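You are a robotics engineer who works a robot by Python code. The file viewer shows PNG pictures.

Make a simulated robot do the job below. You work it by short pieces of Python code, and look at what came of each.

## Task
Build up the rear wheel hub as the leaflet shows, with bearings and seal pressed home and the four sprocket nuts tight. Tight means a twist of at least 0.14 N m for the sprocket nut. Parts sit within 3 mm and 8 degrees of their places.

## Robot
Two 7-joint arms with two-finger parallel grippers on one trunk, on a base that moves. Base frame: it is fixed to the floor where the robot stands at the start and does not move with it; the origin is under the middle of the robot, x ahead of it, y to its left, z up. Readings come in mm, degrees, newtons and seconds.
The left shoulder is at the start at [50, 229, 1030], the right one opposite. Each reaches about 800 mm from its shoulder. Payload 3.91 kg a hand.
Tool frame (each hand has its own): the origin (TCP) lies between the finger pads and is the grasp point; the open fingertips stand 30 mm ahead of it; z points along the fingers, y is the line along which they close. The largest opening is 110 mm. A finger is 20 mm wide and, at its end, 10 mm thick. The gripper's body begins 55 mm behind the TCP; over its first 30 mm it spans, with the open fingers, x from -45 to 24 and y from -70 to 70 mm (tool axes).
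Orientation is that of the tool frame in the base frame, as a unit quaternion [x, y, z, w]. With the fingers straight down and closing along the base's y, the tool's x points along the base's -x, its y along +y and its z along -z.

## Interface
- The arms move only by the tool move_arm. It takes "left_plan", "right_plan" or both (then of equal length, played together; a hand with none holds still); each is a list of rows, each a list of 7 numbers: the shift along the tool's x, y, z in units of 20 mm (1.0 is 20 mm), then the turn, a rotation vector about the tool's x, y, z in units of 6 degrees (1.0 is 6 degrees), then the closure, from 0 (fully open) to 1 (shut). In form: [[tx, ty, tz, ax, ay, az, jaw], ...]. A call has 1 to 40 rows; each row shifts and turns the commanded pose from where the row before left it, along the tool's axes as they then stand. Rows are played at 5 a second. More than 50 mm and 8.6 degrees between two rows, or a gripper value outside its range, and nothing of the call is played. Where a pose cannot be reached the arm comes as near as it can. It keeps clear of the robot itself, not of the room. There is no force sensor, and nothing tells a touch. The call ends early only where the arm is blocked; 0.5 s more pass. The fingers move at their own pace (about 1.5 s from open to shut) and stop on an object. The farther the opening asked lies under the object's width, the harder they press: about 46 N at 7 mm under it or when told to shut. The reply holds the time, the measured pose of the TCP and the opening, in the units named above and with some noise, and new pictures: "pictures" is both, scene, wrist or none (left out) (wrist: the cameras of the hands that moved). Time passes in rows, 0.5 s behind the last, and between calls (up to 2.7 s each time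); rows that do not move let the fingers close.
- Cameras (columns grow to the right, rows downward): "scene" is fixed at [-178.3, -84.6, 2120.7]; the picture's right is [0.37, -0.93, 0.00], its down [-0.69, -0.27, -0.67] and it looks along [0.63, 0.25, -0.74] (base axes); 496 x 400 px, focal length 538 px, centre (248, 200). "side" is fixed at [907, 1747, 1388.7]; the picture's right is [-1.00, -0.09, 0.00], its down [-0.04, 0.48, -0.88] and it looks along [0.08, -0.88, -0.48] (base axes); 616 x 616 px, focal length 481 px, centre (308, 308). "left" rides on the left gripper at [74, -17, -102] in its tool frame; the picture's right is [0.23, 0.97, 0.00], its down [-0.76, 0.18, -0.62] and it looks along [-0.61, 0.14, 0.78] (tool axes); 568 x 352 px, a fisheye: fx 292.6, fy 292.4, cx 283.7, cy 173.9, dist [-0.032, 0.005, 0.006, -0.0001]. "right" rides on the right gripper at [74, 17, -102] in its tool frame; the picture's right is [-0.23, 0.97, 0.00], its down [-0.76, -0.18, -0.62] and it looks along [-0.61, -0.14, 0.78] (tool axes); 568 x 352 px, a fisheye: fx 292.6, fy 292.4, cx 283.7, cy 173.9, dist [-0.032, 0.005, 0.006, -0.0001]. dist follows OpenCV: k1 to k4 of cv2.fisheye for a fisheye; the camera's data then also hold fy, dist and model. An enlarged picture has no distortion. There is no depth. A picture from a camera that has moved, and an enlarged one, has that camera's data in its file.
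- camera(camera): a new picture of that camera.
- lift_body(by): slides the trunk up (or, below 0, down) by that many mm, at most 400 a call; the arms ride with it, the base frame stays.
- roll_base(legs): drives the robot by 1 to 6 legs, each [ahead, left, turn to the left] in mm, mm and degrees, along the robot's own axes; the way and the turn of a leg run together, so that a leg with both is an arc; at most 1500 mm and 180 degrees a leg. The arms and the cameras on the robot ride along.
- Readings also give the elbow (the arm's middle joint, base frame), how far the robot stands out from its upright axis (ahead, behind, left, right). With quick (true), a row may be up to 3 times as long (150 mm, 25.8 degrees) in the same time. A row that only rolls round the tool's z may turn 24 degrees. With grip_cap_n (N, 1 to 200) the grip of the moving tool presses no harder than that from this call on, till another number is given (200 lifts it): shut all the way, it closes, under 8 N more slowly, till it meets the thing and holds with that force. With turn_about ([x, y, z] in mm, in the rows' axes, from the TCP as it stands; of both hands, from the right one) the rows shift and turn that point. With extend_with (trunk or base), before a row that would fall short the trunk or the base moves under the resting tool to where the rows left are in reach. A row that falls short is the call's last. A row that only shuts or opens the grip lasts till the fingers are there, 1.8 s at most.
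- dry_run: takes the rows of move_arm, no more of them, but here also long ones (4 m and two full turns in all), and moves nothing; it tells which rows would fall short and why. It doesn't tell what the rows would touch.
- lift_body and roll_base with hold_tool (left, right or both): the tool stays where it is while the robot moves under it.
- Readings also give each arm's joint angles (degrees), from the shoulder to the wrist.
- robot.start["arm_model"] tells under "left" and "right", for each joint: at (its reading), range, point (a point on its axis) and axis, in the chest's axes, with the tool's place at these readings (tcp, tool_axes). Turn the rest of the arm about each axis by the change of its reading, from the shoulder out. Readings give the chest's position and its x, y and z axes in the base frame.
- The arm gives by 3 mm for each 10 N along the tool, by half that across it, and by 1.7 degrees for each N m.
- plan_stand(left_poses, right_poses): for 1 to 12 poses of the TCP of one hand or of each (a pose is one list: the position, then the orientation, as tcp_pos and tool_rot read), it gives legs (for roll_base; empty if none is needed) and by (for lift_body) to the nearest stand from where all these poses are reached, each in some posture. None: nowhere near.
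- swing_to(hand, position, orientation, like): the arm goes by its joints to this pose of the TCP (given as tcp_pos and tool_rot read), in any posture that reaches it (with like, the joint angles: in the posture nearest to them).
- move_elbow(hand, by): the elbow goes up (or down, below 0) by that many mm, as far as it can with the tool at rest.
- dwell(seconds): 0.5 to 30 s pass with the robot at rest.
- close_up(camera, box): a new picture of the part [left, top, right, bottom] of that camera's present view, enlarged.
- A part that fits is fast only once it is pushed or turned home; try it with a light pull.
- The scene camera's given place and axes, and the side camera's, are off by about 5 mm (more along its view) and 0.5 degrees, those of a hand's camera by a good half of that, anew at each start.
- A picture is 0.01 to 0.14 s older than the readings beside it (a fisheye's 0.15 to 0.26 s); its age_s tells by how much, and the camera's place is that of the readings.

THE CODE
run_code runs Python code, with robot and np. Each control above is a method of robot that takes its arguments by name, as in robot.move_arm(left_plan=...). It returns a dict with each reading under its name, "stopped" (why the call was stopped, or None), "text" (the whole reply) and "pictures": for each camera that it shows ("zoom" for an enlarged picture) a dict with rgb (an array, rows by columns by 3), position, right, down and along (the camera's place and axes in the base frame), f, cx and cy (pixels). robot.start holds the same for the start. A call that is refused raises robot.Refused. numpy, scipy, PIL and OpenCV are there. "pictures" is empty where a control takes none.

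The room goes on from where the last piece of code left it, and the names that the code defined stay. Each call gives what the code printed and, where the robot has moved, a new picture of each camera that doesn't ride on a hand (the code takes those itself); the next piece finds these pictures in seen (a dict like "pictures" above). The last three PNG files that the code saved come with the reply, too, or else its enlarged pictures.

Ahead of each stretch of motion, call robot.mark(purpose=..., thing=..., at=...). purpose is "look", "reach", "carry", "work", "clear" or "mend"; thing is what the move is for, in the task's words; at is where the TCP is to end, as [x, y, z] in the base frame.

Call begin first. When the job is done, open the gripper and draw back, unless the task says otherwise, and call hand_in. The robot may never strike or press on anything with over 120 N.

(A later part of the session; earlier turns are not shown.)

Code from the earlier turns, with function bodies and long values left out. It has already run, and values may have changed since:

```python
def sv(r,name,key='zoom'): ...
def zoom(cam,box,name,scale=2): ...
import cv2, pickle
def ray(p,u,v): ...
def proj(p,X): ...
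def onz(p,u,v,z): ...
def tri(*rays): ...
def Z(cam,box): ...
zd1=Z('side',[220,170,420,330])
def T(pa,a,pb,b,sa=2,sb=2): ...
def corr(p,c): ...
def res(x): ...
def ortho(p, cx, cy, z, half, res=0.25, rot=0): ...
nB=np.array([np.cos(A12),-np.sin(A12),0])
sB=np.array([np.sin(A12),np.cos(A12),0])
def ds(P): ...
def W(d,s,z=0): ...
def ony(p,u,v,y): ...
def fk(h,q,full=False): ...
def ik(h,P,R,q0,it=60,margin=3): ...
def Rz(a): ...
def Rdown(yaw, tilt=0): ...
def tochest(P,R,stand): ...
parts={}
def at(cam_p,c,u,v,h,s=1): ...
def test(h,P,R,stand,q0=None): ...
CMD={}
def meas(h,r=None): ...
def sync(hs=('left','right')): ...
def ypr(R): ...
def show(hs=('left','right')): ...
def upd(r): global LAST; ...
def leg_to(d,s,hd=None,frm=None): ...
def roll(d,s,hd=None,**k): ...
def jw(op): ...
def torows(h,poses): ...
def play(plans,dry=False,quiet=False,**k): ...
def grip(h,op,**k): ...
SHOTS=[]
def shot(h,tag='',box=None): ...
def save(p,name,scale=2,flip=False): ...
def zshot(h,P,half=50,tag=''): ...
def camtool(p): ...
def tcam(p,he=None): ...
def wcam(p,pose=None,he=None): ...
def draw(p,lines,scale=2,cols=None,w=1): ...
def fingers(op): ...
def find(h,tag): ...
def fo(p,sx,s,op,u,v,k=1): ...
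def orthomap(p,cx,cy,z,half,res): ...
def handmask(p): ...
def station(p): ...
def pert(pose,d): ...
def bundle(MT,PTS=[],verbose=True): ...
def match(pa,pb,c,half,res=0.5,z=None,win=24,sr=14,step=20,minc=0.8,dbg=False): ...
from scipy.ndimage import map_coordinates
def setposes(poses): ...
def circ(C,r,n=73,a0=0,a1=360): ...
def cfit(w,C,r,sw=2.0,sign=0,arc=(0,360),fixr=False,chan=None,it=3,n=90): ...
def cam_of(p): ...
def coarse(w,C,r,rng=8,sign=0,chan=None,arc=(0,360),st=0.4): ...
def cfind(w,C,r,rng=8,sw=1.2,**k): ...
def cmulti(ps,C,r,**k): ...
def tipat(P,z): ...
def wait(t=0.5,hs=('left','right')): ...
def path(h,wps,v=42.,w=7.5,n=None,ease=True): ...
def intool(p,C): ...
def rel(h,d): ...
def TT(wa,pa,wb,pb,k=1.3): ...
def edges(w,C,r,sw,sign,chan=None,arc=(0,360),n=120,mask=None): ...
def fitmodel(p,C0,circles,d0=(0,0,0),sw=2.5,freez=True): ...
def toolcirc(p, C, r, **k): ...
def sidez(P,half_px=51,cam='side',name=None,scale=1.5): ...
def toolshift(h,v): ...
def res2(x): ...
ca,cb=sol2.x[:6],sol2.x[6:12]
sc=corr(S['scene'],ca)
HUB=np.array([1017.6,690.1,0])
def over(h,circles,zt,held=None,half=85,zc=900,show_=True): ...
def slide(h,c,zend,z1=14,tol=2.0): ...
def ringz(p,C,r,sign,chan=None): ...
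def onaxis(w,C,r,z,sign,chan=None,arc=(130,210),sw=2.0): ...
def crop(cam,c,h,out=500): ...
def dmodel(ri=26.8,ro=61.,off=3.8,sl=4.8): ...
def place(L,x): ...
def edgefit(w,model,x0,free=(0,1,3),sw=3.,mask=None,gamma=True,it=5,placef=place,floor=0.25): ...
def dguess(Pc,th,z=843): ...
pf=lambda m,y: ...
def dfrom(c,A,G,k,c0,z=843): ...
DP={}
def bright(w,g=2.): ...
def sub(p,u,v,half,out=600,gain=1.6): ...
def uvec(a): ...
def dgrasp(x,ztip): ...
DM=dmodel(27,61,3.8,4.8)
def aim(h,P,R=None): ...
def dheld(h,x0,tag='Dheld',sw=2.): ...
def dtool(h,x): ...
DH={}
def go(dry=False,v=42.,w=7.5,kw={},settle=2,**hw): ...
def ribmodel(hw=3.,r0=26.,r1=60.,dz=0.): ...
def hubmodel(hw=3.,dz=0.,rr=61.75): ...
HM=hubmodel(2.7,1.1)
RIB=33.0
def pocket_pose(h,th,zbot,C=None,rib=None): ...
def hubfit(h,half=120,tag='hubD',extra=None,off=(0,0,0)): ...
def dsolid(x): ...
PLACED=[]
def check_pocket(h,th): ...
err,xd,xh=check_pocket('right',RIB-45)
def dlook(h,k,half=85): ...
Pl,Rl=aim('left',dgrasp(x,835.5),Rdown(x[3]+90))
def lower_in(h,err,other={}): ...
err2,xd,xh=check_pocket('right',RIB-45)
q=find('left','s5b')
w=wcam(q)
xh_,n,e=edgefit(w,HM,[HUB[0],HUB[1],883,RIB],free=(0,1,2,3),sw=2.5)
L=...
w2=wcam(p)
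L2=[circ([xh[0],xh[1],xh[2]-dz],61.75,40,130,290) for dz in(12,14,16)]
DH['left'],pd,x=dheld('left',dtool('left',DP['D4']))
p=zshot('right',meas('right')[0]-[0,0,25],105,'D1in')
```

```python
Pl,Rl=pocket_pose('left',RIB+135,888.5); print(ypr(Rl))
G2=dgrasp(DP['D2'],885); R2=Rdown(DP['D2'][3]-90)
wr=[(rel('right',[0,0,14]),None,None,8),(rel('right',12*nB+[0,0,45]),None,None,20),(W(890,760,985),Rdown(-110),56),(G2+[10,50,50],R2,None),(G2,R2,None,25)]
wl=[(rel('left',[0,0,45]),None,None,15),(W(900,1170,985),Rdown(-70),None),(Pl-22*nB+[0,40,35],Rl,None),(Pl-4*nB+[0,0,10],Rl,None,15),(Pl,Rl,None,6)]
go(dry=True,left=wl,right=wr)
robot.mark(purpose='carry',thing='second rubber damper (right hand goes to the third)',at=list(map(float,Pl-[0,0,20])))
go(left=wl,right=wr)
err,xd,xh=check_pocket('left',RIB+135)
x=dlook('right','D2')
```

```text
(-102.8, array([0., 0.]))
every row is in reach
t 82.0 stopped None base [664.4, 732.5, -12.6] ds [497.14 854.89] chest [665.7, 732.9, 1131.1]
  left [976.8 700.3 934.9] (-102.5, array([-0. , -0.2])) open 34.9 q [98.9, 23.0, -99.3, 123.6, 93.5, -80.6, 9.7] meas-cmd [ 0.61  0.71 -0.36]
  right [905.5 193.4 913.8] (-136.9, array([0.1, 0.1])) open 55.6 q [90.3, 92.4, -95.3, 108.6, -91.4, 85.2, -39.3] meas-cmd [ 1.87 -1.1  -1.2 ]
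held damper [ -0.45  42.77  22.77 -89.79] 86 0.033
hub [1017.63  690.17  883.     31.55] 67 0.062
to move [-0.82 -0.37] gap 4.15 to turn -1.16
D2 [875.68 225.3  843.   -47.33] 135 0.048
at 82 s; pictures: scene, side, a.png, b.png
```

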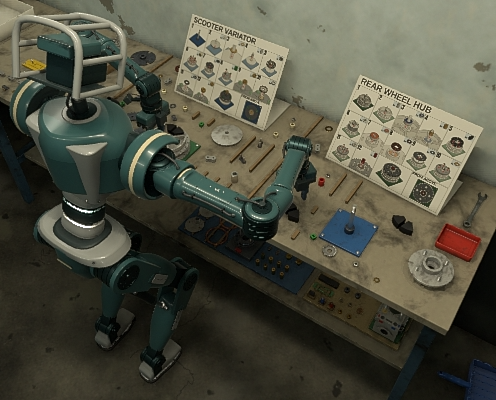

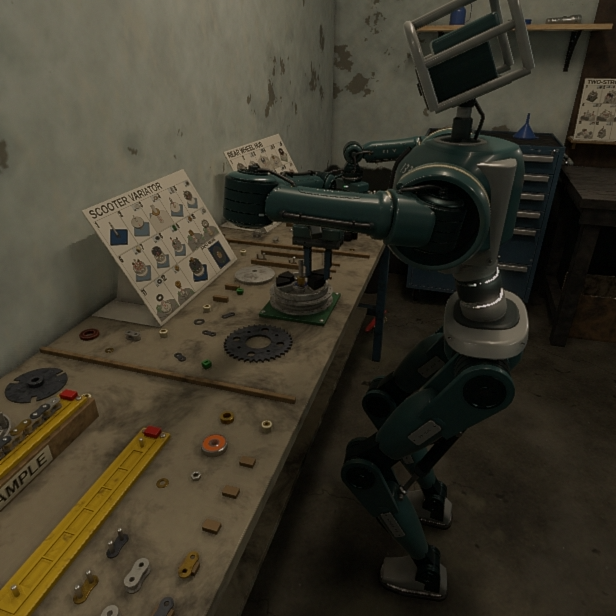

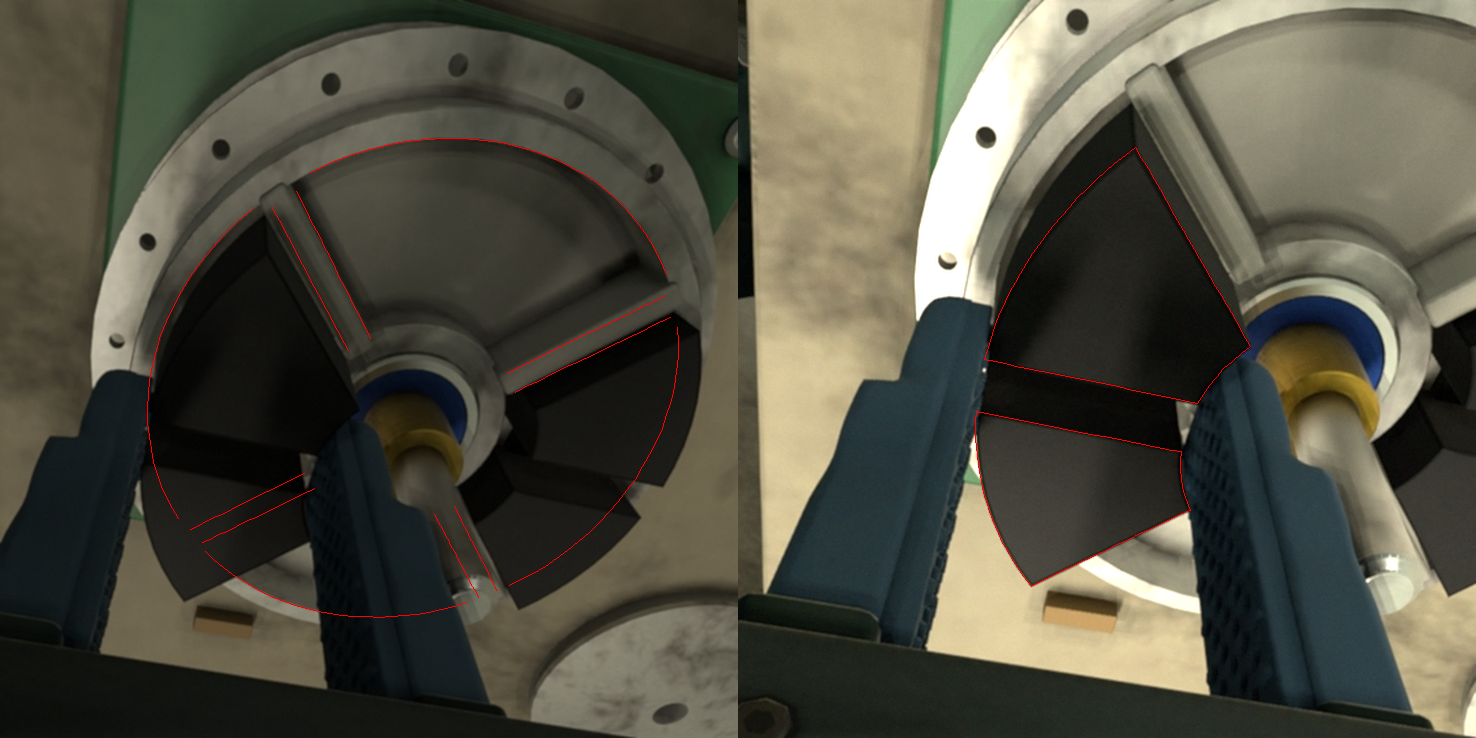

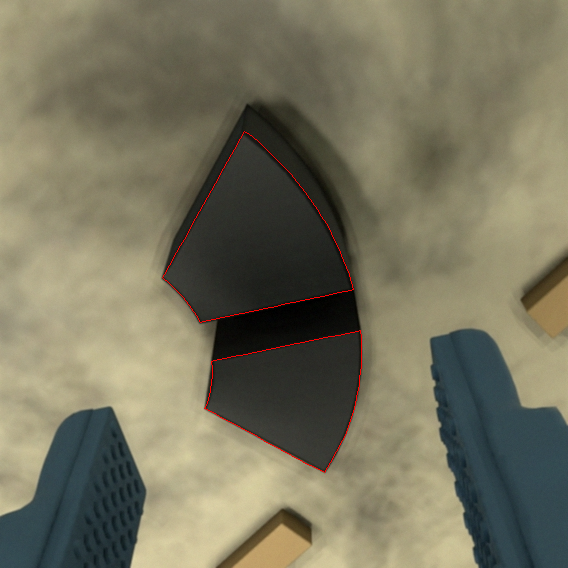

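```python
qs=[find('left','s5h'),find('right','s5h'),find('left','s6h'),find('right','s12w')]
xs=[edgefit(wcam(q),HM,[HUB[0],HUB[1],883,RIB],free=(0,1,2,3),sw=2.0,mask=handmask(q))[0] for q in qs]; print(np.array(xs))
ims=[ortho(wcam(q),x_[0],x_[1],x_[2]-12,90,0.25) for q,x_ in zip(qs,xs)]
save(np.vstack([np.hstack(ims[:2]),np.hstack(ims[2:])]),'a.png',1)
```

```text
[[1017.64  689.65  882.77   32.78]
 [1016.28  690.55  882.46   33.01]
 [1017.9   689.2   883.56   33.16]
 [1018.07  689.92  884.42   33.05]]
at 82 s; pictures: a.png
```

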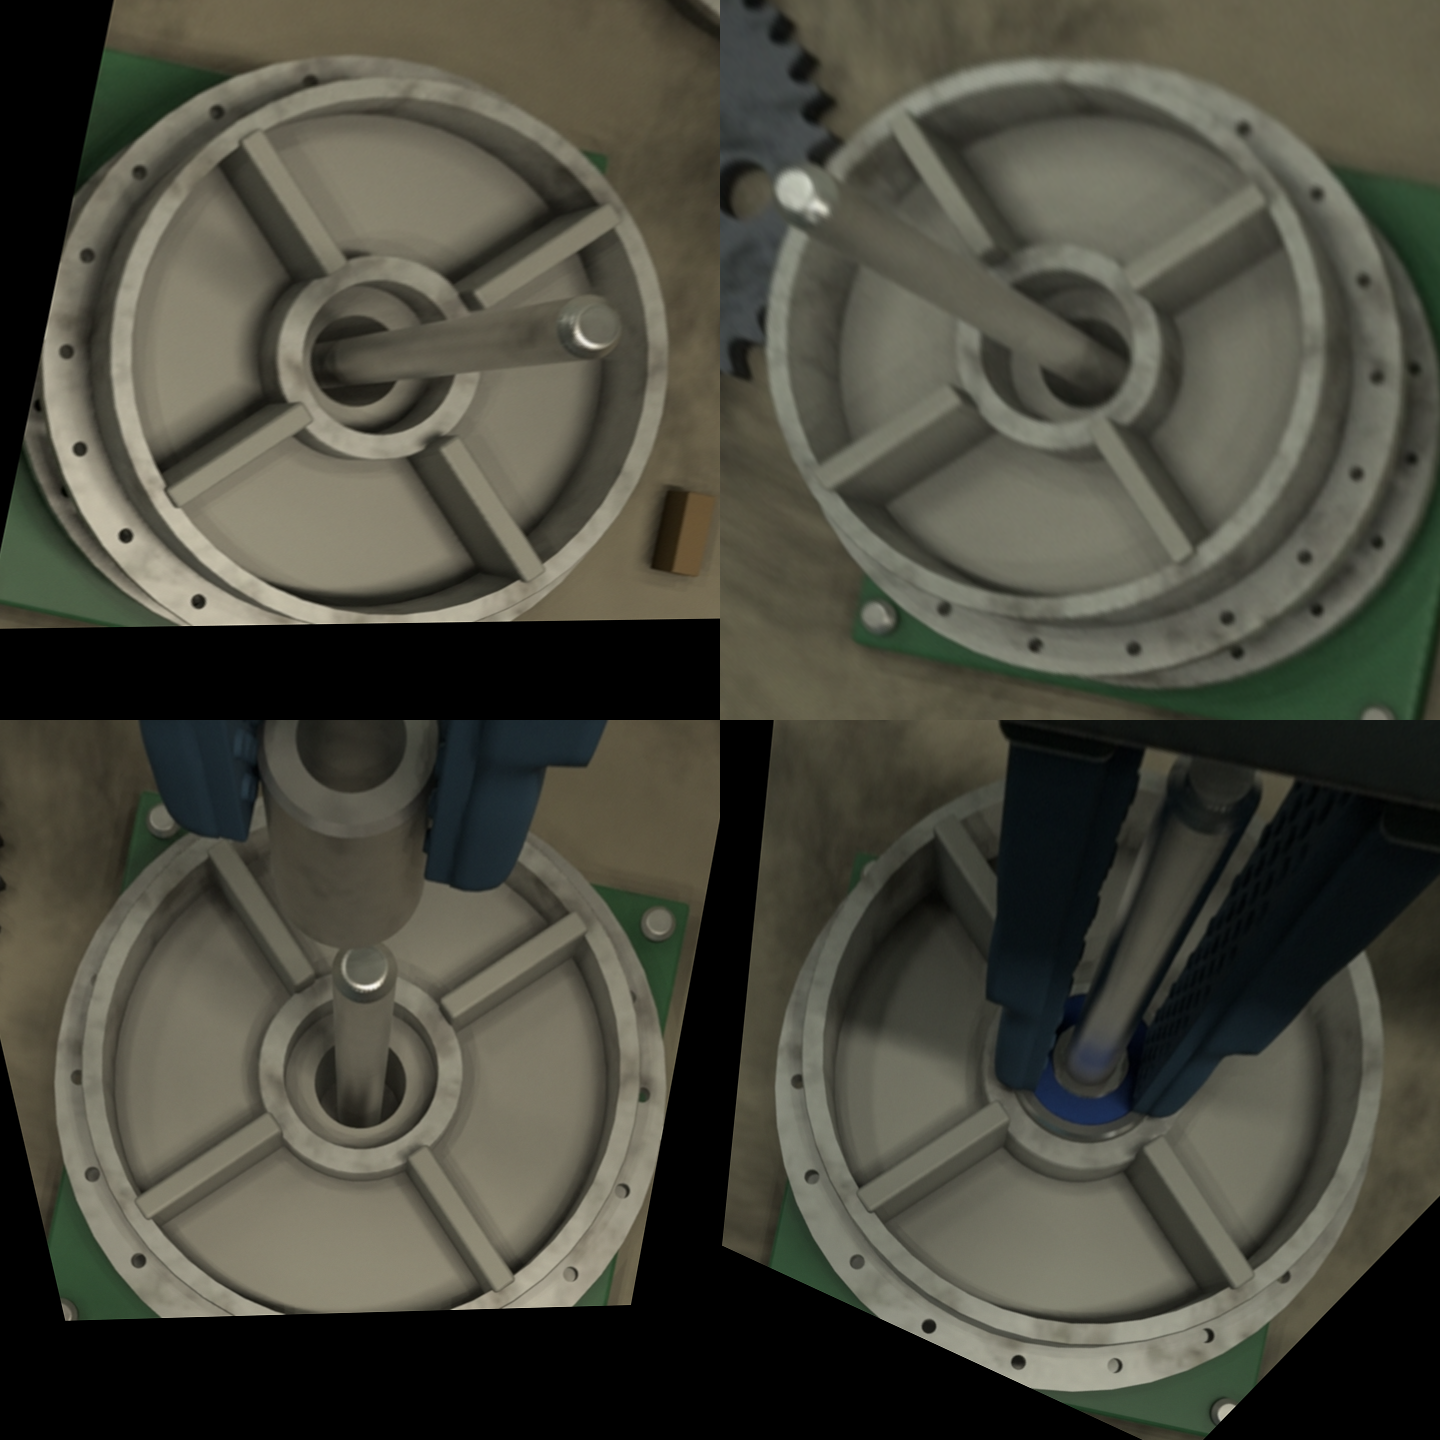

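```python
def holes(R_=72.,dz=-16.,ph=-25.,r=1.8,ks=range(18)): return [circ(R_*uvec(ph+20*k)+[0,0,dz],r,14) for k in ks]
def visible(w,x,ks=range(18),dz=-16,R_=72.,top=0):
    o=w['position']; out=[]
    for k in ks:
        H=np.array([x[0],x[1],x[2]+dz])+(R_-2)*uvec(x[3]-25+20*k); X=H+(o-H)*((x[2]+top-H[2])/(o[2]-H[2]))
        if np.linalg.norm(X[:2]-x[:2])>67.5: out.append(k)
    return out
for q,x_ in zip(qs,xs):
    w=wcam(q); ks=visible(w,x_)
    y,n,e=edgefit(w,None,np.r_[x_,72,-16,-25,1.8],free=(4,5,6,7),sw=1.2,mask=handmask(q),placef=lambda m,y:place(holes(*y[4:8],ks=ks),y)); print(y[4:],n,e)
```

```text
[ 72.   -16.92 -24.92   1.65] 84 0.059
[ 72.11 -16.93 -24.95   1.56] 107 0.165
[ 71.94 -17.2  -24.96   1.86] 24 0.022
[ 71.97 -17.38 -24.95   1.84] 69 0.048
at 82 s; pictures: none, as the robot has not moved
```

```python
def hubfit(h,half=125,tag='hubD',extra=None,off=(0,0,0),top=0,rim=True,z0=883):
    p=zshot(h,HUB+[0,0,875]+off,half,tag); w=wcam(p); m=handmask(p)
    for L in extra or []: cv2.fillConvexPoly(m,cv2.convexHull(np.clip(proj(w,L),-2e4,2e4).astype(np.int32)),1)
    x0=np.array([HUB[0],HUB[1],z0,RIB]); ks=visible(w,x0,dz=-17,top=top); m=cv2.dilate(m,np.ones((5,5),np.uint8))
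    M=holes(72,-17.1,-24.95,1.8,ks)
    # coarse: slide the hole pattern over the picture
    g=cv2.GaussianBlur(np.log(p['rgb'].mean(2)+8).astype(np.float32),(0,0),1.0); gm=cv2.GaussianBlur(np.hypot(*np.gradient(g)),(0,0),1.0)*(m==0); pts=np.vstack(place(M,x0)); best=(-1,0,0)
    for dx in np.arange(-4,4.1,.4):
        for dy in np.arange(-4,4.1,.4):
            uv=proj(w,pts+[dx,dy,0]); s=np.sqrt(map_coordinates(gm,[uv[:,1],uv[:,0]],order=1)).sum()
            if s>best[0]: best=(s,dx,dy)
    x0[:2]+=best[1:]
    if rim: M=M+[circ([0,0,0],61.75,24,90*k+6,90*k+84) for k in range(4)]
    x,n,e=edgefit(w,M,x0,free=(0,1,2,3),sw=1.0,mask=m); print('hub',x,n,e); p['M']=M; return x,p
def check_pocket(h,th):
    DH[h],pd,xd=dheld(h,DH[h],sw=1.2)
    xh,p=hubfit(h,extra=[dsolid(xd)]+[dsolid(q) for q in PLACED],off=10*uvec(th)-20*uvec(ypr(meas(h)[1])[0]))
    err=np.r_[xh[:2]-xd[:2],xd[2]-24-(xh[2]+1),((xh[3]-45-xd[3])+45)%90-45]; print('to move',err[:2],'gap',round(err[2],2),'to turn',round(err[3],2),'at the grip',err[:2]+np.radians(err[3])*43*uvec(th+90)[:2])
    save(np.hstack([draw(bright(wcam(p),1.5),place(p['M'],xh),1.3),draw(bright(wcam(pd)),place(DM,xd),1.3)]),'a.png',1); return err,xd,xh
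err,xd,xh=check_pocket('left',RIB+135)
```

```text
held damper [ -0.52  42.78  22.77 -89.84] 86 0.042
hub [1017.66  690.07  882.71   32.99] 94 0.052
to move [-0.79 -0.4 ] gap 4.44 to turn 0.32 at the grip [-0.84 -0.64]
at 82 s; pictures: a.png
```

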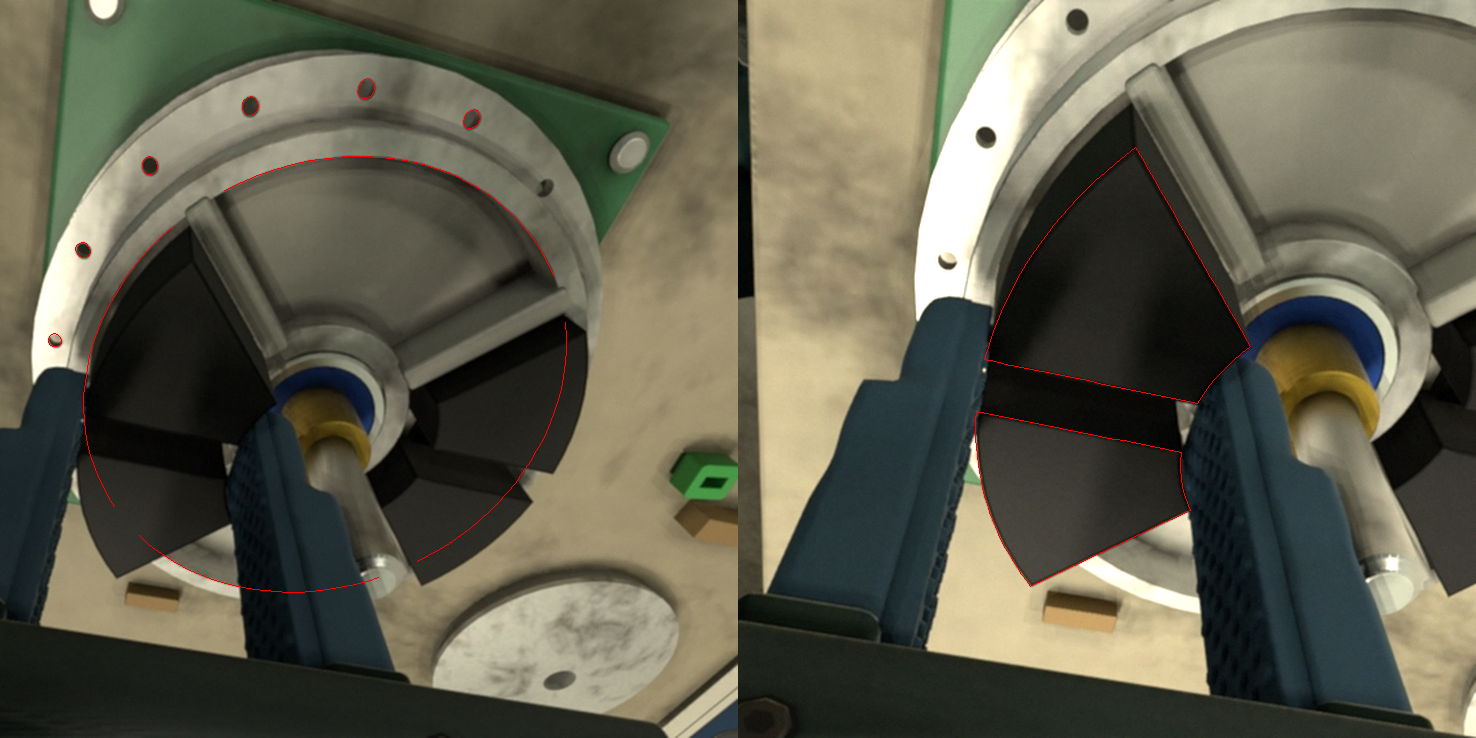

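```python
def lower_in(h,err,th,other={}):
    g=err[:2]+np.radians(err[3])*43*uvec(th+90)[:2]
    P=rel(h,[g[0],g[1],0]); R=Rz(err[3])@CMD[h][1]; e0=meas(h)[0][2]-CMD[h][0][2]
    go(settle=0,**{h:[(P+[0,0,-2],R,None,1.5),(P+[0,0,-err[2]-4.5],R,None,2.5)]},**other)
    e=meas(h)[0][2]-CMD[h][0][2]-e0
    if e>2.2: print('held up by',e); return False
    go(**{h:[(P+[0,0,-err[2]-16.8],R,None,4)]}); return True
x=DP['D2']; Pr,Rr=aim('right',dgrasp(x,835.5),Rdown(x[3]-90))
robot.mark(purpose='carry',thing='second rubber damper',at=list(map(float,meas('left')[0]-[0,0,21])))
ok=lower_in('left',err,RIB+135,dict(right=[(Pr+[0,0,25],Rr,None,15),(Pr,Rr,None,10)]))
err2,xd,xh=check_pocket('left',RIB+135)
```

```text
t 83.4 stopped None base [664.4, 732.5, -12.6] ds [497.14 854.89] chest [665.7, 732.9, 1131.1]
  left [974.4 700.4 927.3] (-102.5, array([-0. , -0.2])) open 34.9 q [97.9, 22.7, -100.2, 123.6, 92.0, -79.9, 10.1] meas-cmd [-0.95  1.45  0.98]
  right [904.6 195.2 866.8] (-137.2, array([0.2, 0.2])) open 55.6 q [84.9, 91.0, -98.9, 107.5, -94.0, 76.5, -38.3] meas-cmd [1.66 0.42 0.1 ]
t 84.7 stopped None base [664.4, 732.5, -12.6] ds [497.14 854.89] chest [665.5, 733.0, 1131.2]
  left [976.1 700.2 915.2] (-102.5, array([ 0.2, -0.3])) open 34.9 q [96.7, 22.4, -101.3, 123.4, 90.1, -79.2, 10.4] meas-cmd [0.75 1.25 1.18]
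held damper [ -0.96  42.92  22.77 -90.27] 86 0.091
hub [1017.87  691.09  882.6    33.01] 86 0.047
to move [-0.01  1.23] gap -14.97 to turn 0.78 at the grip [-0.13  0.66]
at 85 s; pictures: scene, side, a.png
```

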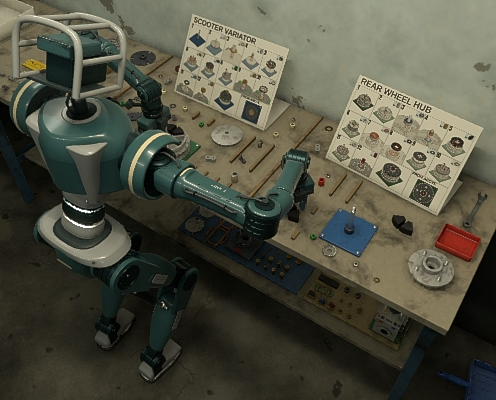

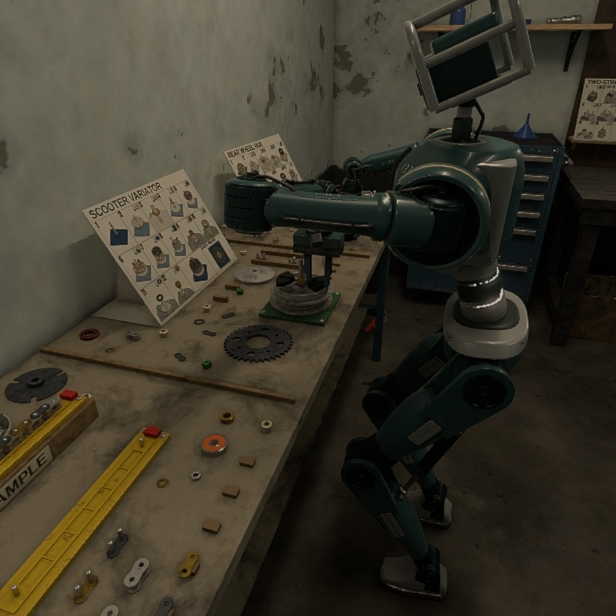

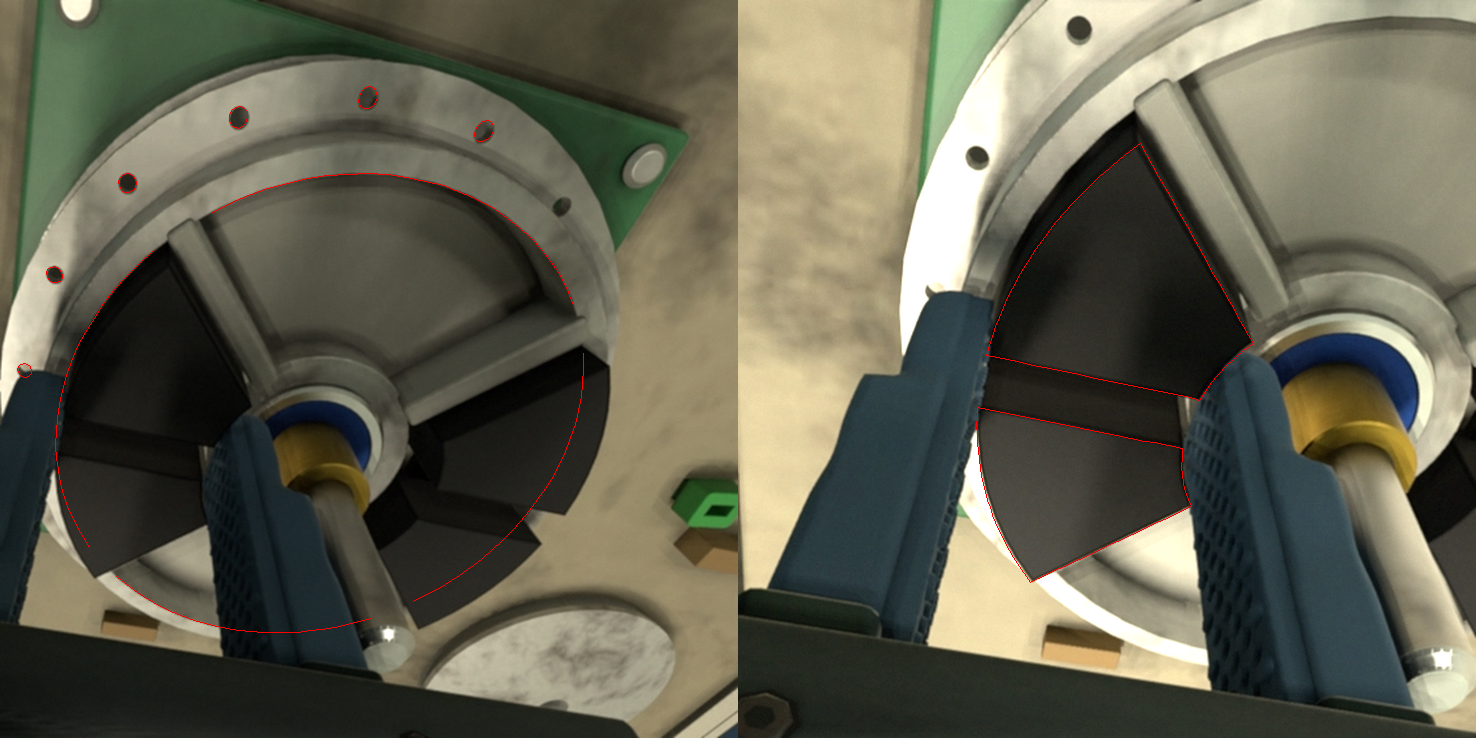

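```python
robot.mark(purpose='clear',thing='second rubber damper (right hand grips the third)',at=list(map(float,meas('left')[0]+[0,0,70])))
play({'left':[(*CMD['left'],jw(41))],'right':[(*CMD['right'],1.0)]})
PLACED.append(np.array([HUB[0],HUB[1],891.2,RIB+135]))
DH['right'],pd,x=dheld('right',dtool('right',DP['D2']))
Pr,Rr=pocket_pose('right',RIB+225,888.5); print(ypr(Rr))
wl=[(rel('left',[0,0,14]),None,None,8),(rel('left',-10*nB+[0,0,45]),None,None,20),(W(830,990,1010),Rdown(-112),56),(W(880,1080,1030),Rdown(-120),None)]
wr=[(rel('right',[0,0,45]),None,None,15),(W(840,560,985),Rdown(-165),None),(Pr-40*sB+[0,0,35],Rr,None),(Pr-4*sB+[0,0,10],Rr,None,15),(Pr,Rr,None,6)]
go(dry=True,left=wl,right=wr)
save(draw(bright(wcam(pd)),place(DM,x),1),'a.png',1)
```

```text
t 85.8 stopped None base [664.4, 732.5, -12.6] ds [497.14 854.89] chest [665.7, 732.9, 1131.1]
  left [976.4 700.2 913.6] (-102.5, array([0. , 0.3])) open 40.9 q [96.6, 22.1, -101.5, 123.0, 90.3, -79.4, 10.3] meas-cmd [ 1.05  1.25 -0.42]
  right [904.1 195.2 866.9] (-137.3, array([0.2, 0.2])) open 34.9 q [84.8, 91.1, -98.9, 107.6, -94.0, 76.4, -38.3] meas-cmd [1.16 0.42 0.2 ]
held damper [ -1.97 -43.34  23.91  90.66] 79 0.044
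(167.3, array([0., 0.]))
every row is in reach
at 86 s; pictures: scene, side, a.png
```

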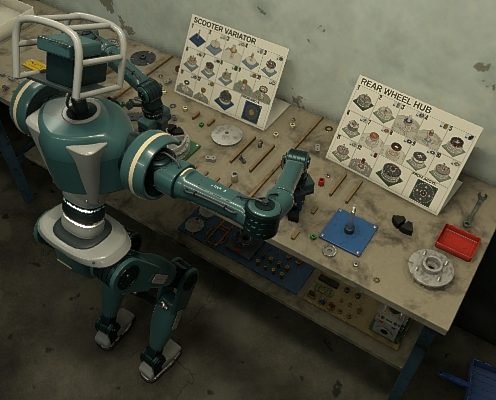

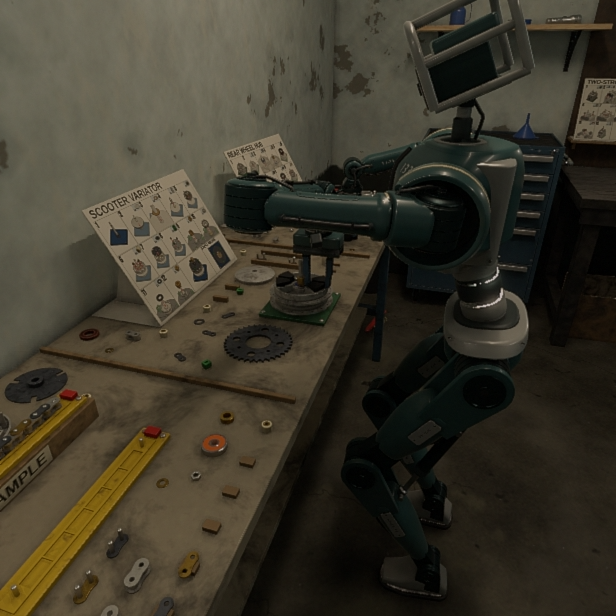

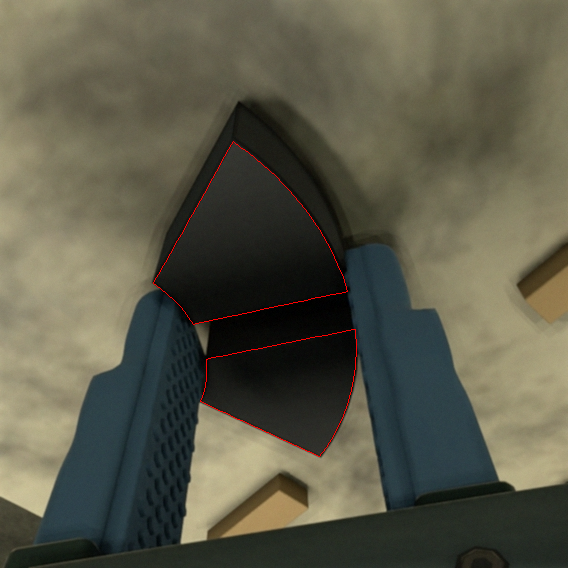

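```python
for p in [q for q in SHOTS if q['tag']=='Dheld']:
    P,R=p['tcp']; w=wcam(p); dh=DH[p['hand']].copy(); dh[0]=-0.8; dh[2]=23
    xw=np.r_[P+R@dh[:3],ypr(R)[0]+dh[3]]; x,n,e=edgefit(w,DM,xw,free=(0,1,2,3),sw=1.5,mask=handmask(p)); print(p['hand'],p['n'],R.T@(x[:3]-P),round((x[3]-ypr(R)[0]+180)%360-180,2),n,e)
```

```text
right 35 [ -1.33 -43.24  23.67] 89.4 79 0.055
right 39 [ -0.12 -43.05  22.36] 89.36 79 0.032
right 41 [ -1.02 -43.38  23.11] 89.79 80 0.041
left 42 [-1.45 42.89 23.97] -89.79 88 0.038
left 43 [-1.23 43.03 23.35] -90.17 85 0.033
left 43 [-1.22 43.02 23.33] -90.18 85 0.036
left 45 [-1.26 43.03 23.52] -90.17 85 0.048
right 46 [ -1.76 -43.18  23.4 ] 90.74 79 0.027
at 86 s; pictures: none, as the robot has not moved
```

```python
DH['right']=np.array([-1.7,-43.2,23.4,90.7]); Pr,Rr=pocket_pose('right',RIB+225,888.5)
wr=[(rel('right',[0,0,45]),None,None,15),(W(840,560,985),Rdown(-165),None),(Pr-40*sB+[0,0,35],Rr,None),(Pr-4*sB+[0,0,10],Rr,None,15),(Pr,Rr,None,6)]
wl=wl+[(W(885,1085,1030),None,None,1.2)]
robot.mark(purpose='carry',thing='third rubber damper',at=list(map(float,Pr-[0,0,21])))
go(left=wl,right=wr)
err,xd,xh=check_pocket('right',RIB+225)
```

```text
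t 91.1 stopped None base [664.4, 732.5, -12.6] ds [497.14 854.89] chest [666.2, 731.8, 1136.0]
  left [1091.9  876.9 1029.4] (-119.8, array([ 0.1, -0.1])) open 55.9 q [106.1, 58.9, -92.2, 118.9, 102.8, -95.9, -46.9] meas-cmd [ 0.2   0.18 -0.6 ]
  right [1010.6  647.7  935.4] (167.3, array([0.1, 0.2])) open 34.9 q [95.1, 18.2, -96.9, 111.6, -87.5, 83.0, 93.1] meas-cmd [ 0.84  0.12 -0.5 ]
held damper [ -1.02 -43.65  23.4   90.4 ] 80 0.075
hub [1018.07  689.7   883.2    32.97] 106 0.049
to move [-1.22 -0.88] gap 3.98 to turn 0.27 at the grip [-1.02 -0.92]
at 91 s; pictures: scene, side, a.png
```

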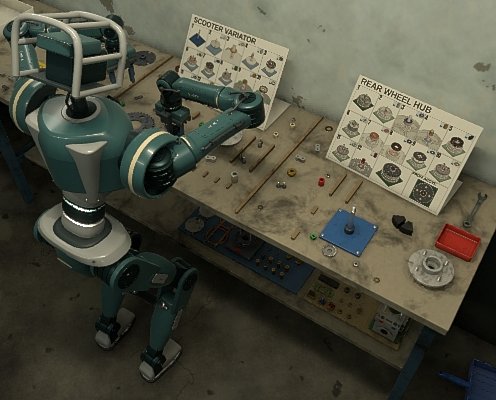

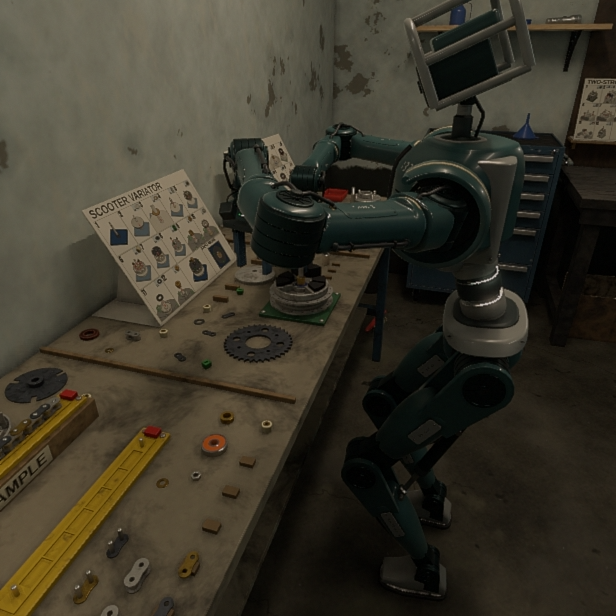

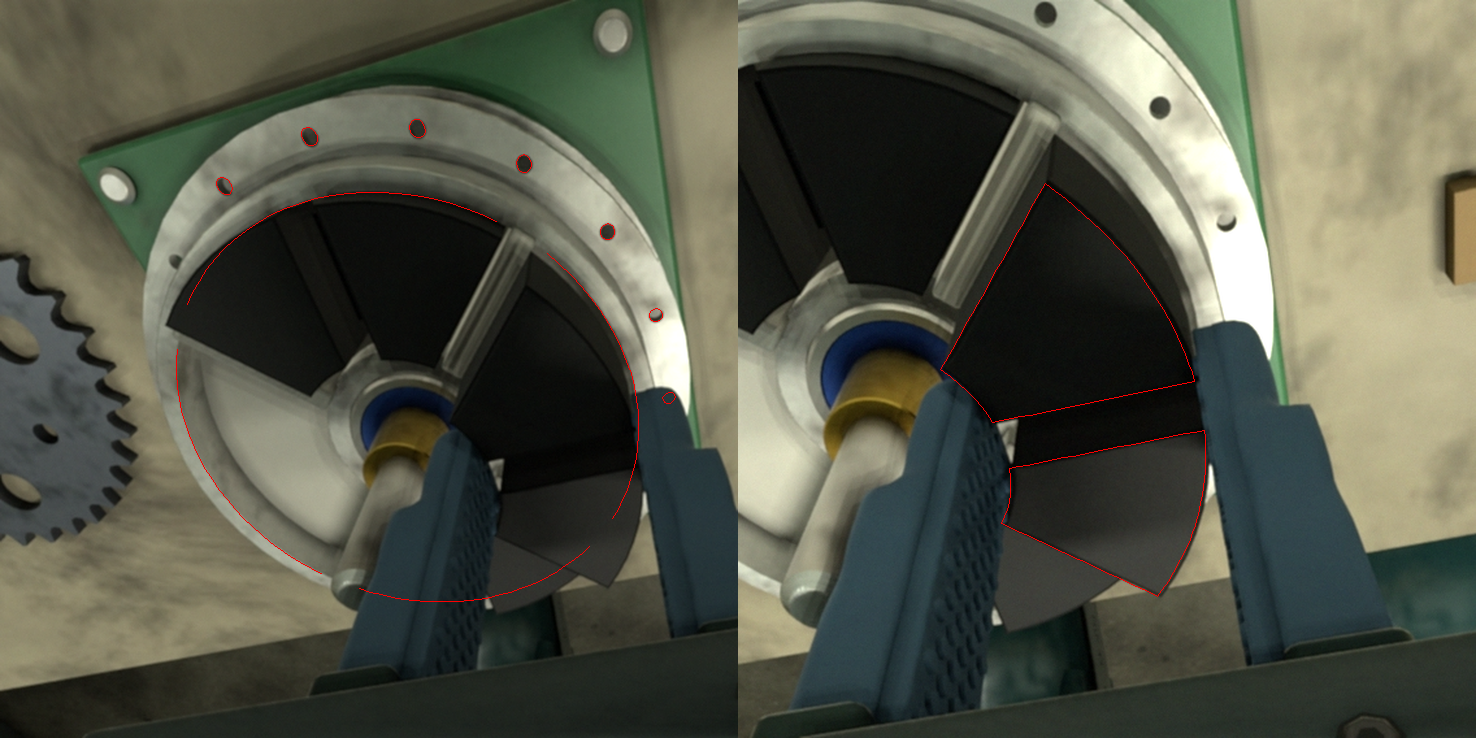

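```python
err[:2]+=[0.35,0.2]
ok=lower_in('right',err,RIB+225)
err2,xd,xh=check_pocket('right',RIB+225)
```

```text
t 92.4 stopped None base [664.4, 732.5, -12.6] ds [497.14 854.89] chest [666.2, 731.8, 1136.0]
  right [1011.5  646.4  928.8] (167.3, array([0.1, 0.2])) open 34.7 q [94.3, 18.4, -97.7, 111.7, -88.6, 82.3, 93.2] meas-cmd [ 2.41 -0.46  1.38]
t 93.7 stopped None base [664.4, 732.5, -12.6] ds [497.14 854.89] chest [666.1, 731.8, 1136.0]
  right [1010.7  646.9  915.9] (167.3, array([0.3, 0.2])) open 34.7 q [93.2, 18.2, -98.7, 111.6, -90.2, 81.4, 93.3] meas-cmd [1.61 0.04 0.78]
held damper [ -1.5  -43.33  23.4   90.78] 79 0.054
hub [1018.81  690.16  884.     32.97] 101 0.057
to move [-0.09  0.58] gap -16.31 to turn -0.11 at the grip [-0.16  0.6 ]
at 94 s; pictures: scene, side, a.png
```

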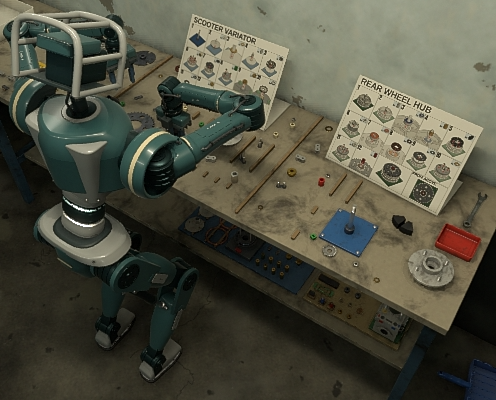

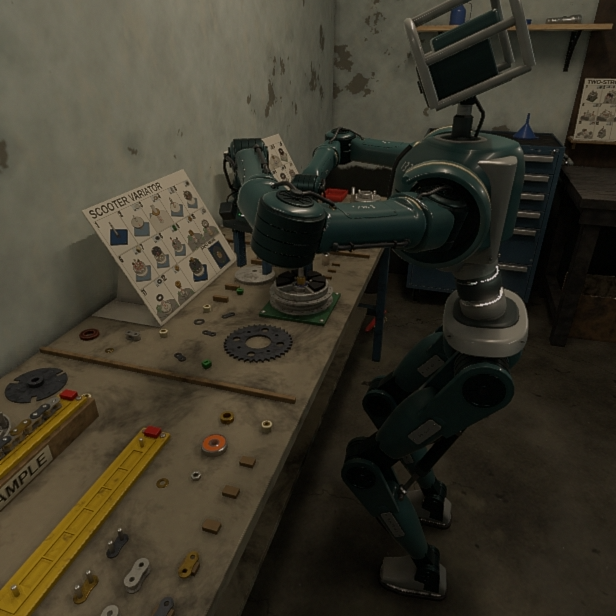

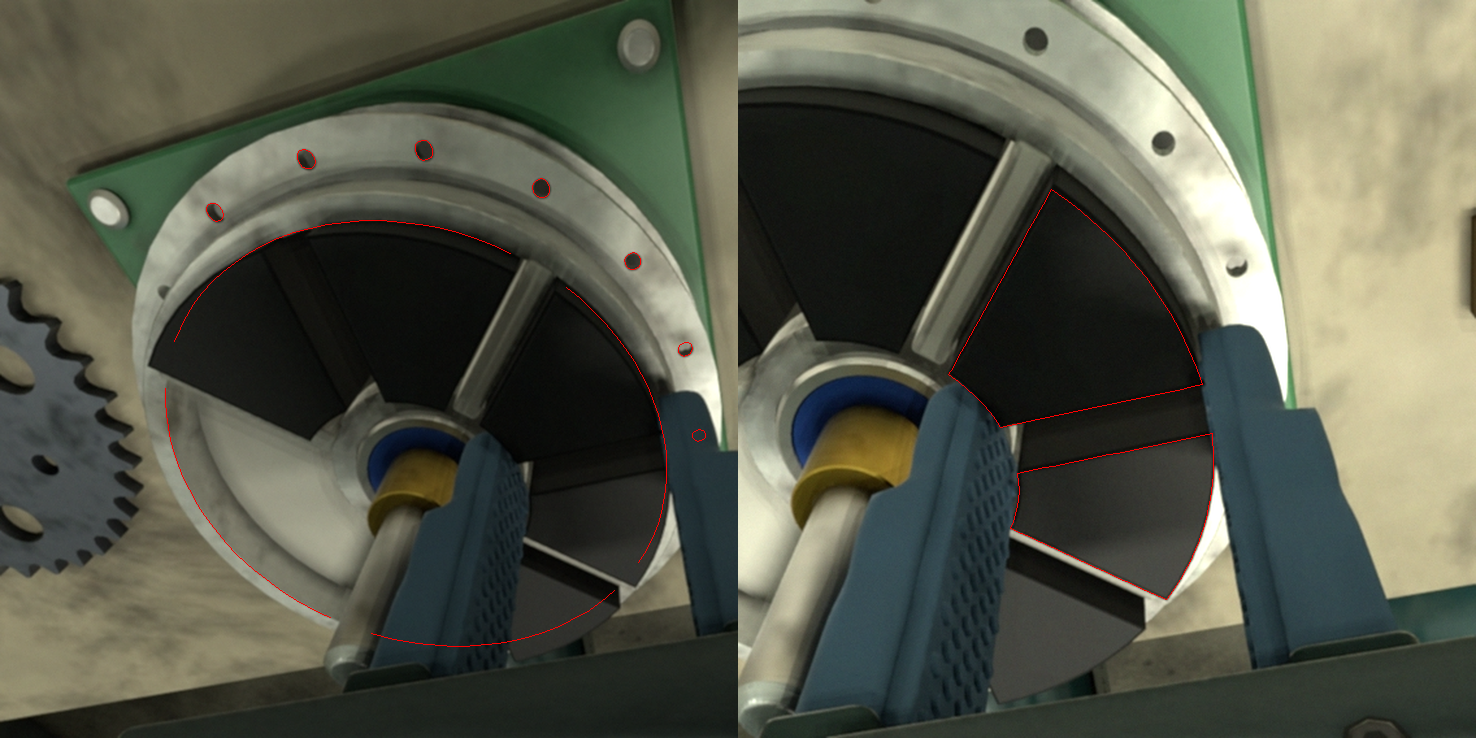

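```python
robot.mark(purpose='clear',thing='third rubber damper',at=list(map(float,meas('right')[0]+[0,0,70])))
grip('right',41)
PLACED.append(np.array([HUB[0],HUB[1],891.2,RIB+225]))
CA=parts['carrier']; print(CA)
qa,qb=find('right','s0z'),find('right','s1z')
ims=[ortho(wcam(q),CA[0],CA[1],842,80,0.22) for q in(qa,qb)]
save(np.hstack(ims),'a.png',1)
c1=crop('scene',proj(sc,CA-[0,0,20])[0],30,760); 
u,v=proj(corr(zd1,cb),CA-[0,0,20])[0]; c2=sub(zd1,u,v,60,760,2)['rgb']
save(np.hstack([c1,c2]),'b.png',1)
```

```text
t 94.3 stopped None base [664.4, 732.5, -12.6] ds [497.14 854.89] chest [666.2, 731.8, 1135.9]
  right [1010.3  645.8  914. ] (167.3, array([0.3, 0.2])) open 41.0 q [93.1, 18.2, -98.8, 111.6, -90.3, 81.3, 93.3] meas-cmd [ 1.21 -1.06 -1.12]
[ 849.58 -244.92  858.8 ]
at 94 s; pictures: scene, side, a.png, b.png
```

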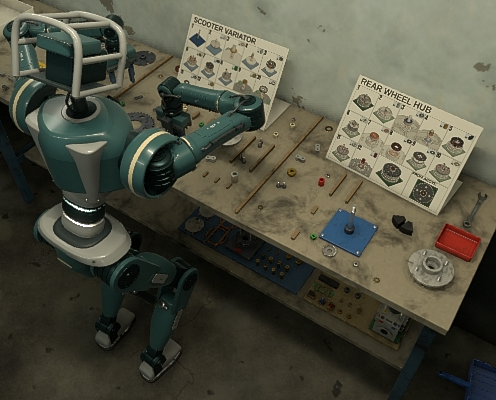

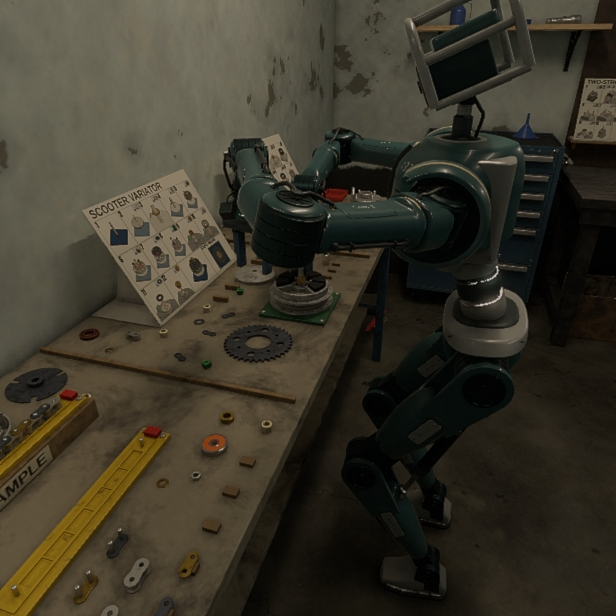

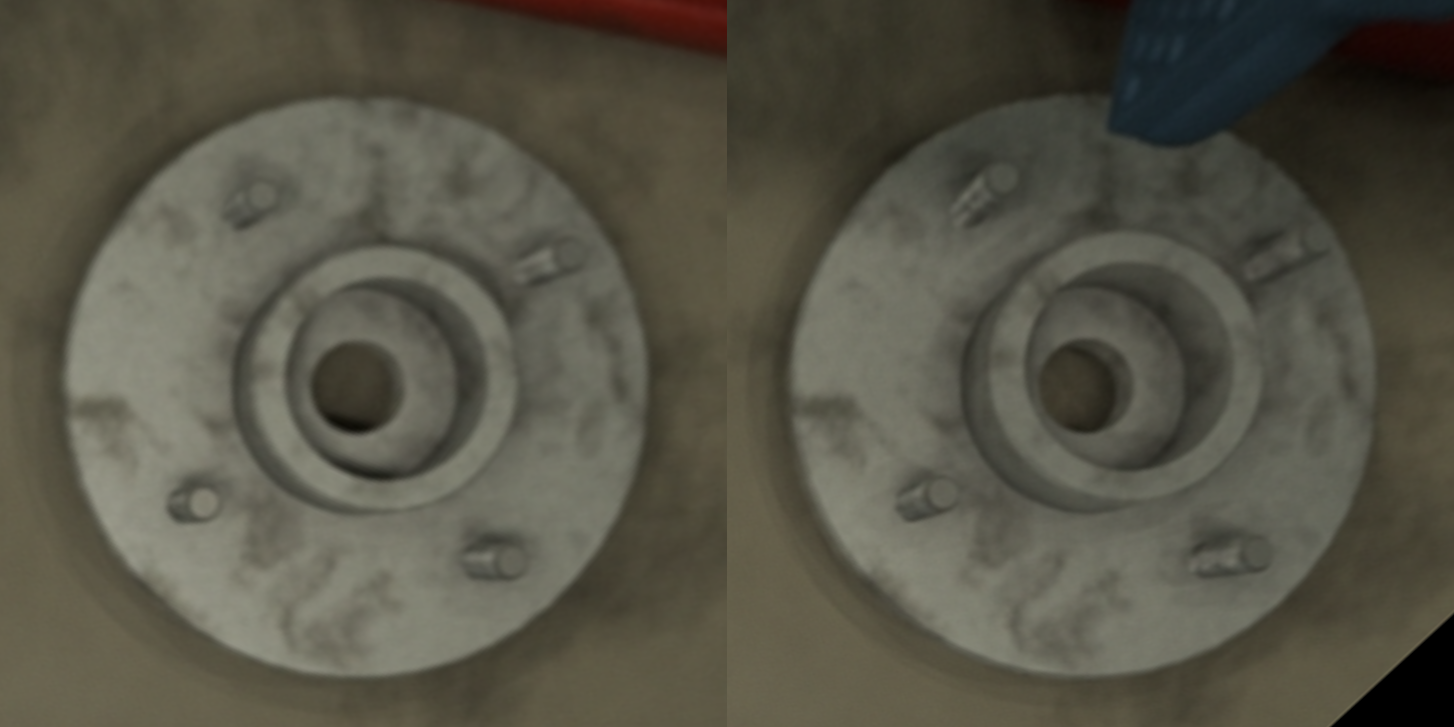

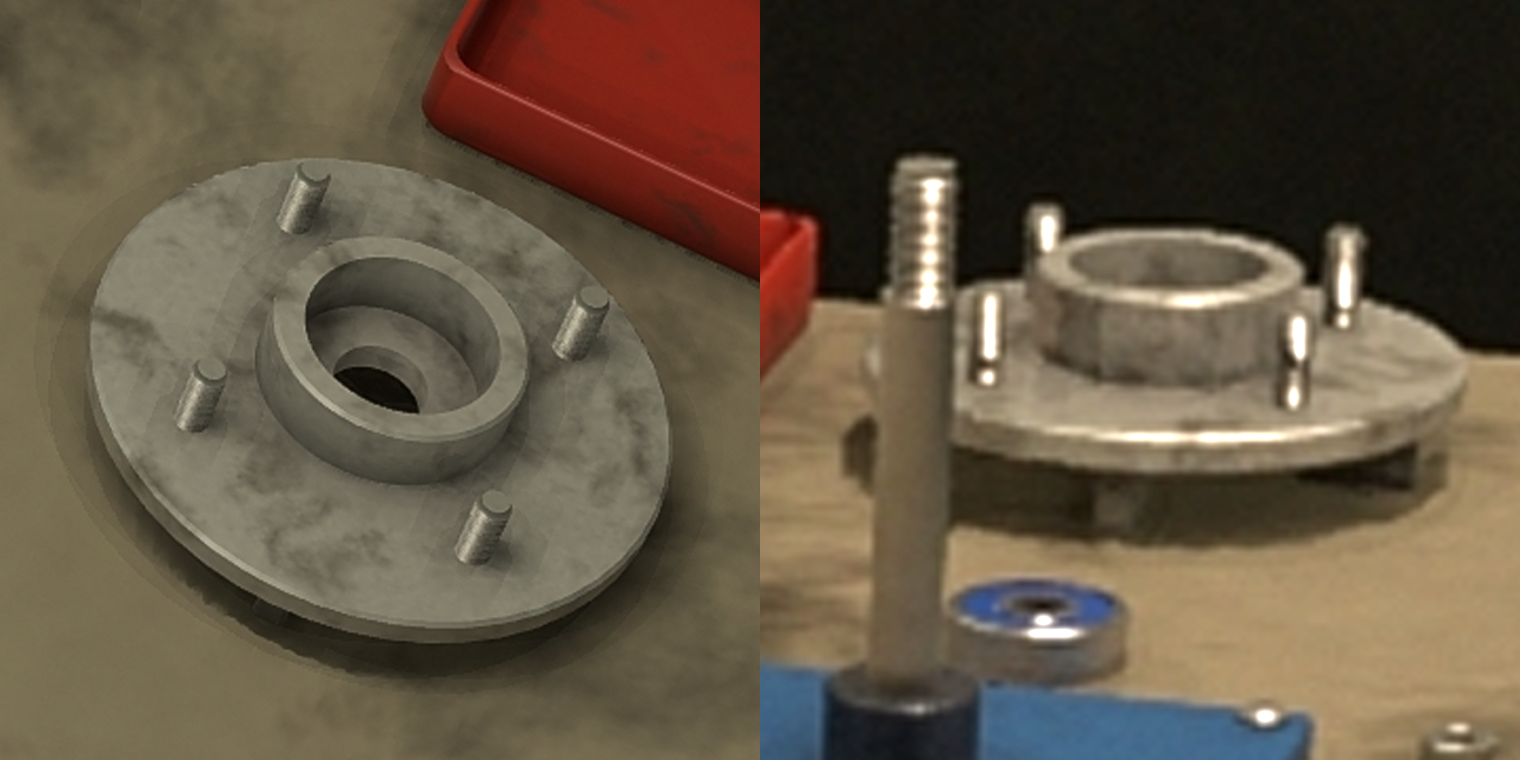

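```python
c0=np.array([844.6,-243.5,0]); zc=crop; pc=sidez(c0+[0,0,840],41,'scene'); ps=corr(zd1,cb)
print('plate'); Xp=cmulti([qa,qb],c0+[0,0,842],64,sign=-1,rng=3)
print('boss in'); Xi=cmulti([qa,qb,pc],c0+[0,0,861],21.5,sign=1,rng=4)
print('hole'); Xh=cmulti([qa,qb,pc],c0+[0,0,843],10.4,sign=1,rng=4)
def studs(R_=46.,dz=20.,r=3.2): return [circ(R_*uvec(90*k)+[0,0,dz],r,20) for k in range(4)]
def lug(a,r0=30,r1=58,hw=4,z0=-23,z1=-7):
    b=np.array([[r0,-hw,z0],[r1,-hw,z0],[r1,hw,z0],[r0,hw,z0],[r0,-hw,z0]]); L=[b]+[np.array([p,[p[0],p[1],z1]]) for p in b[1:3]]; return [l@Rz(a).T for l in L]
x=np.r_[Xp[:2],842,34.8]
M=studs()+studs(dz=0,r=4)+[circ([0,0,0],64),circ([0,0,-7],64),circ([0,0,19],28.3),circ([0,0,19],21.5)]+sum([lug(45+90*k) for k in range(4)],[])
ims=[]
for w in(pc,ps,wcam(qb)):
    u,v=proj(w,c0+[0,0,840])[0]; hh=80*w['f']/((c0+[0,0,840]-w['position'])@w['along']); ims.append(draw(sub(w,u,v,hh,640,1.7),place(M,x),1))
save(np.hstack(ims),'a.png',1)
```

```text
plate
   right s0z [ 844.46 -243.37  842.  ] 63.73 0.118
   right s1z [ 844.87 -243.62  842.  ] 63.97 0.137
  tri [ 844.29 -242.54  844.47] [0.08, 0.08]
boss in
   right s0z [ 844.42 -243.41  861.  ] 21.38 0.062
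   right s1z [ 844.74 -243.86  861.  ] 21.51 0.059
   None None [ 846.2  -244.73  861.  ] 21.38 0.045
  tri [ 844.58 -243.65  862.2 ] [0.66, 0.36, 1.01]
hole
   right s0z [ 844.36 -243.14  843.  ] 10.18 0.042
   right s1z [ 844.5  -243.38  843.  ] 10.36 0.035
   None None [ 845.75 -244.56  843.  ] 10.05 0.141
  tri [ 844.52 -243.51  843.72] [0.61, 0.44, 1.05]
at 94 s; pictures: a.png
```

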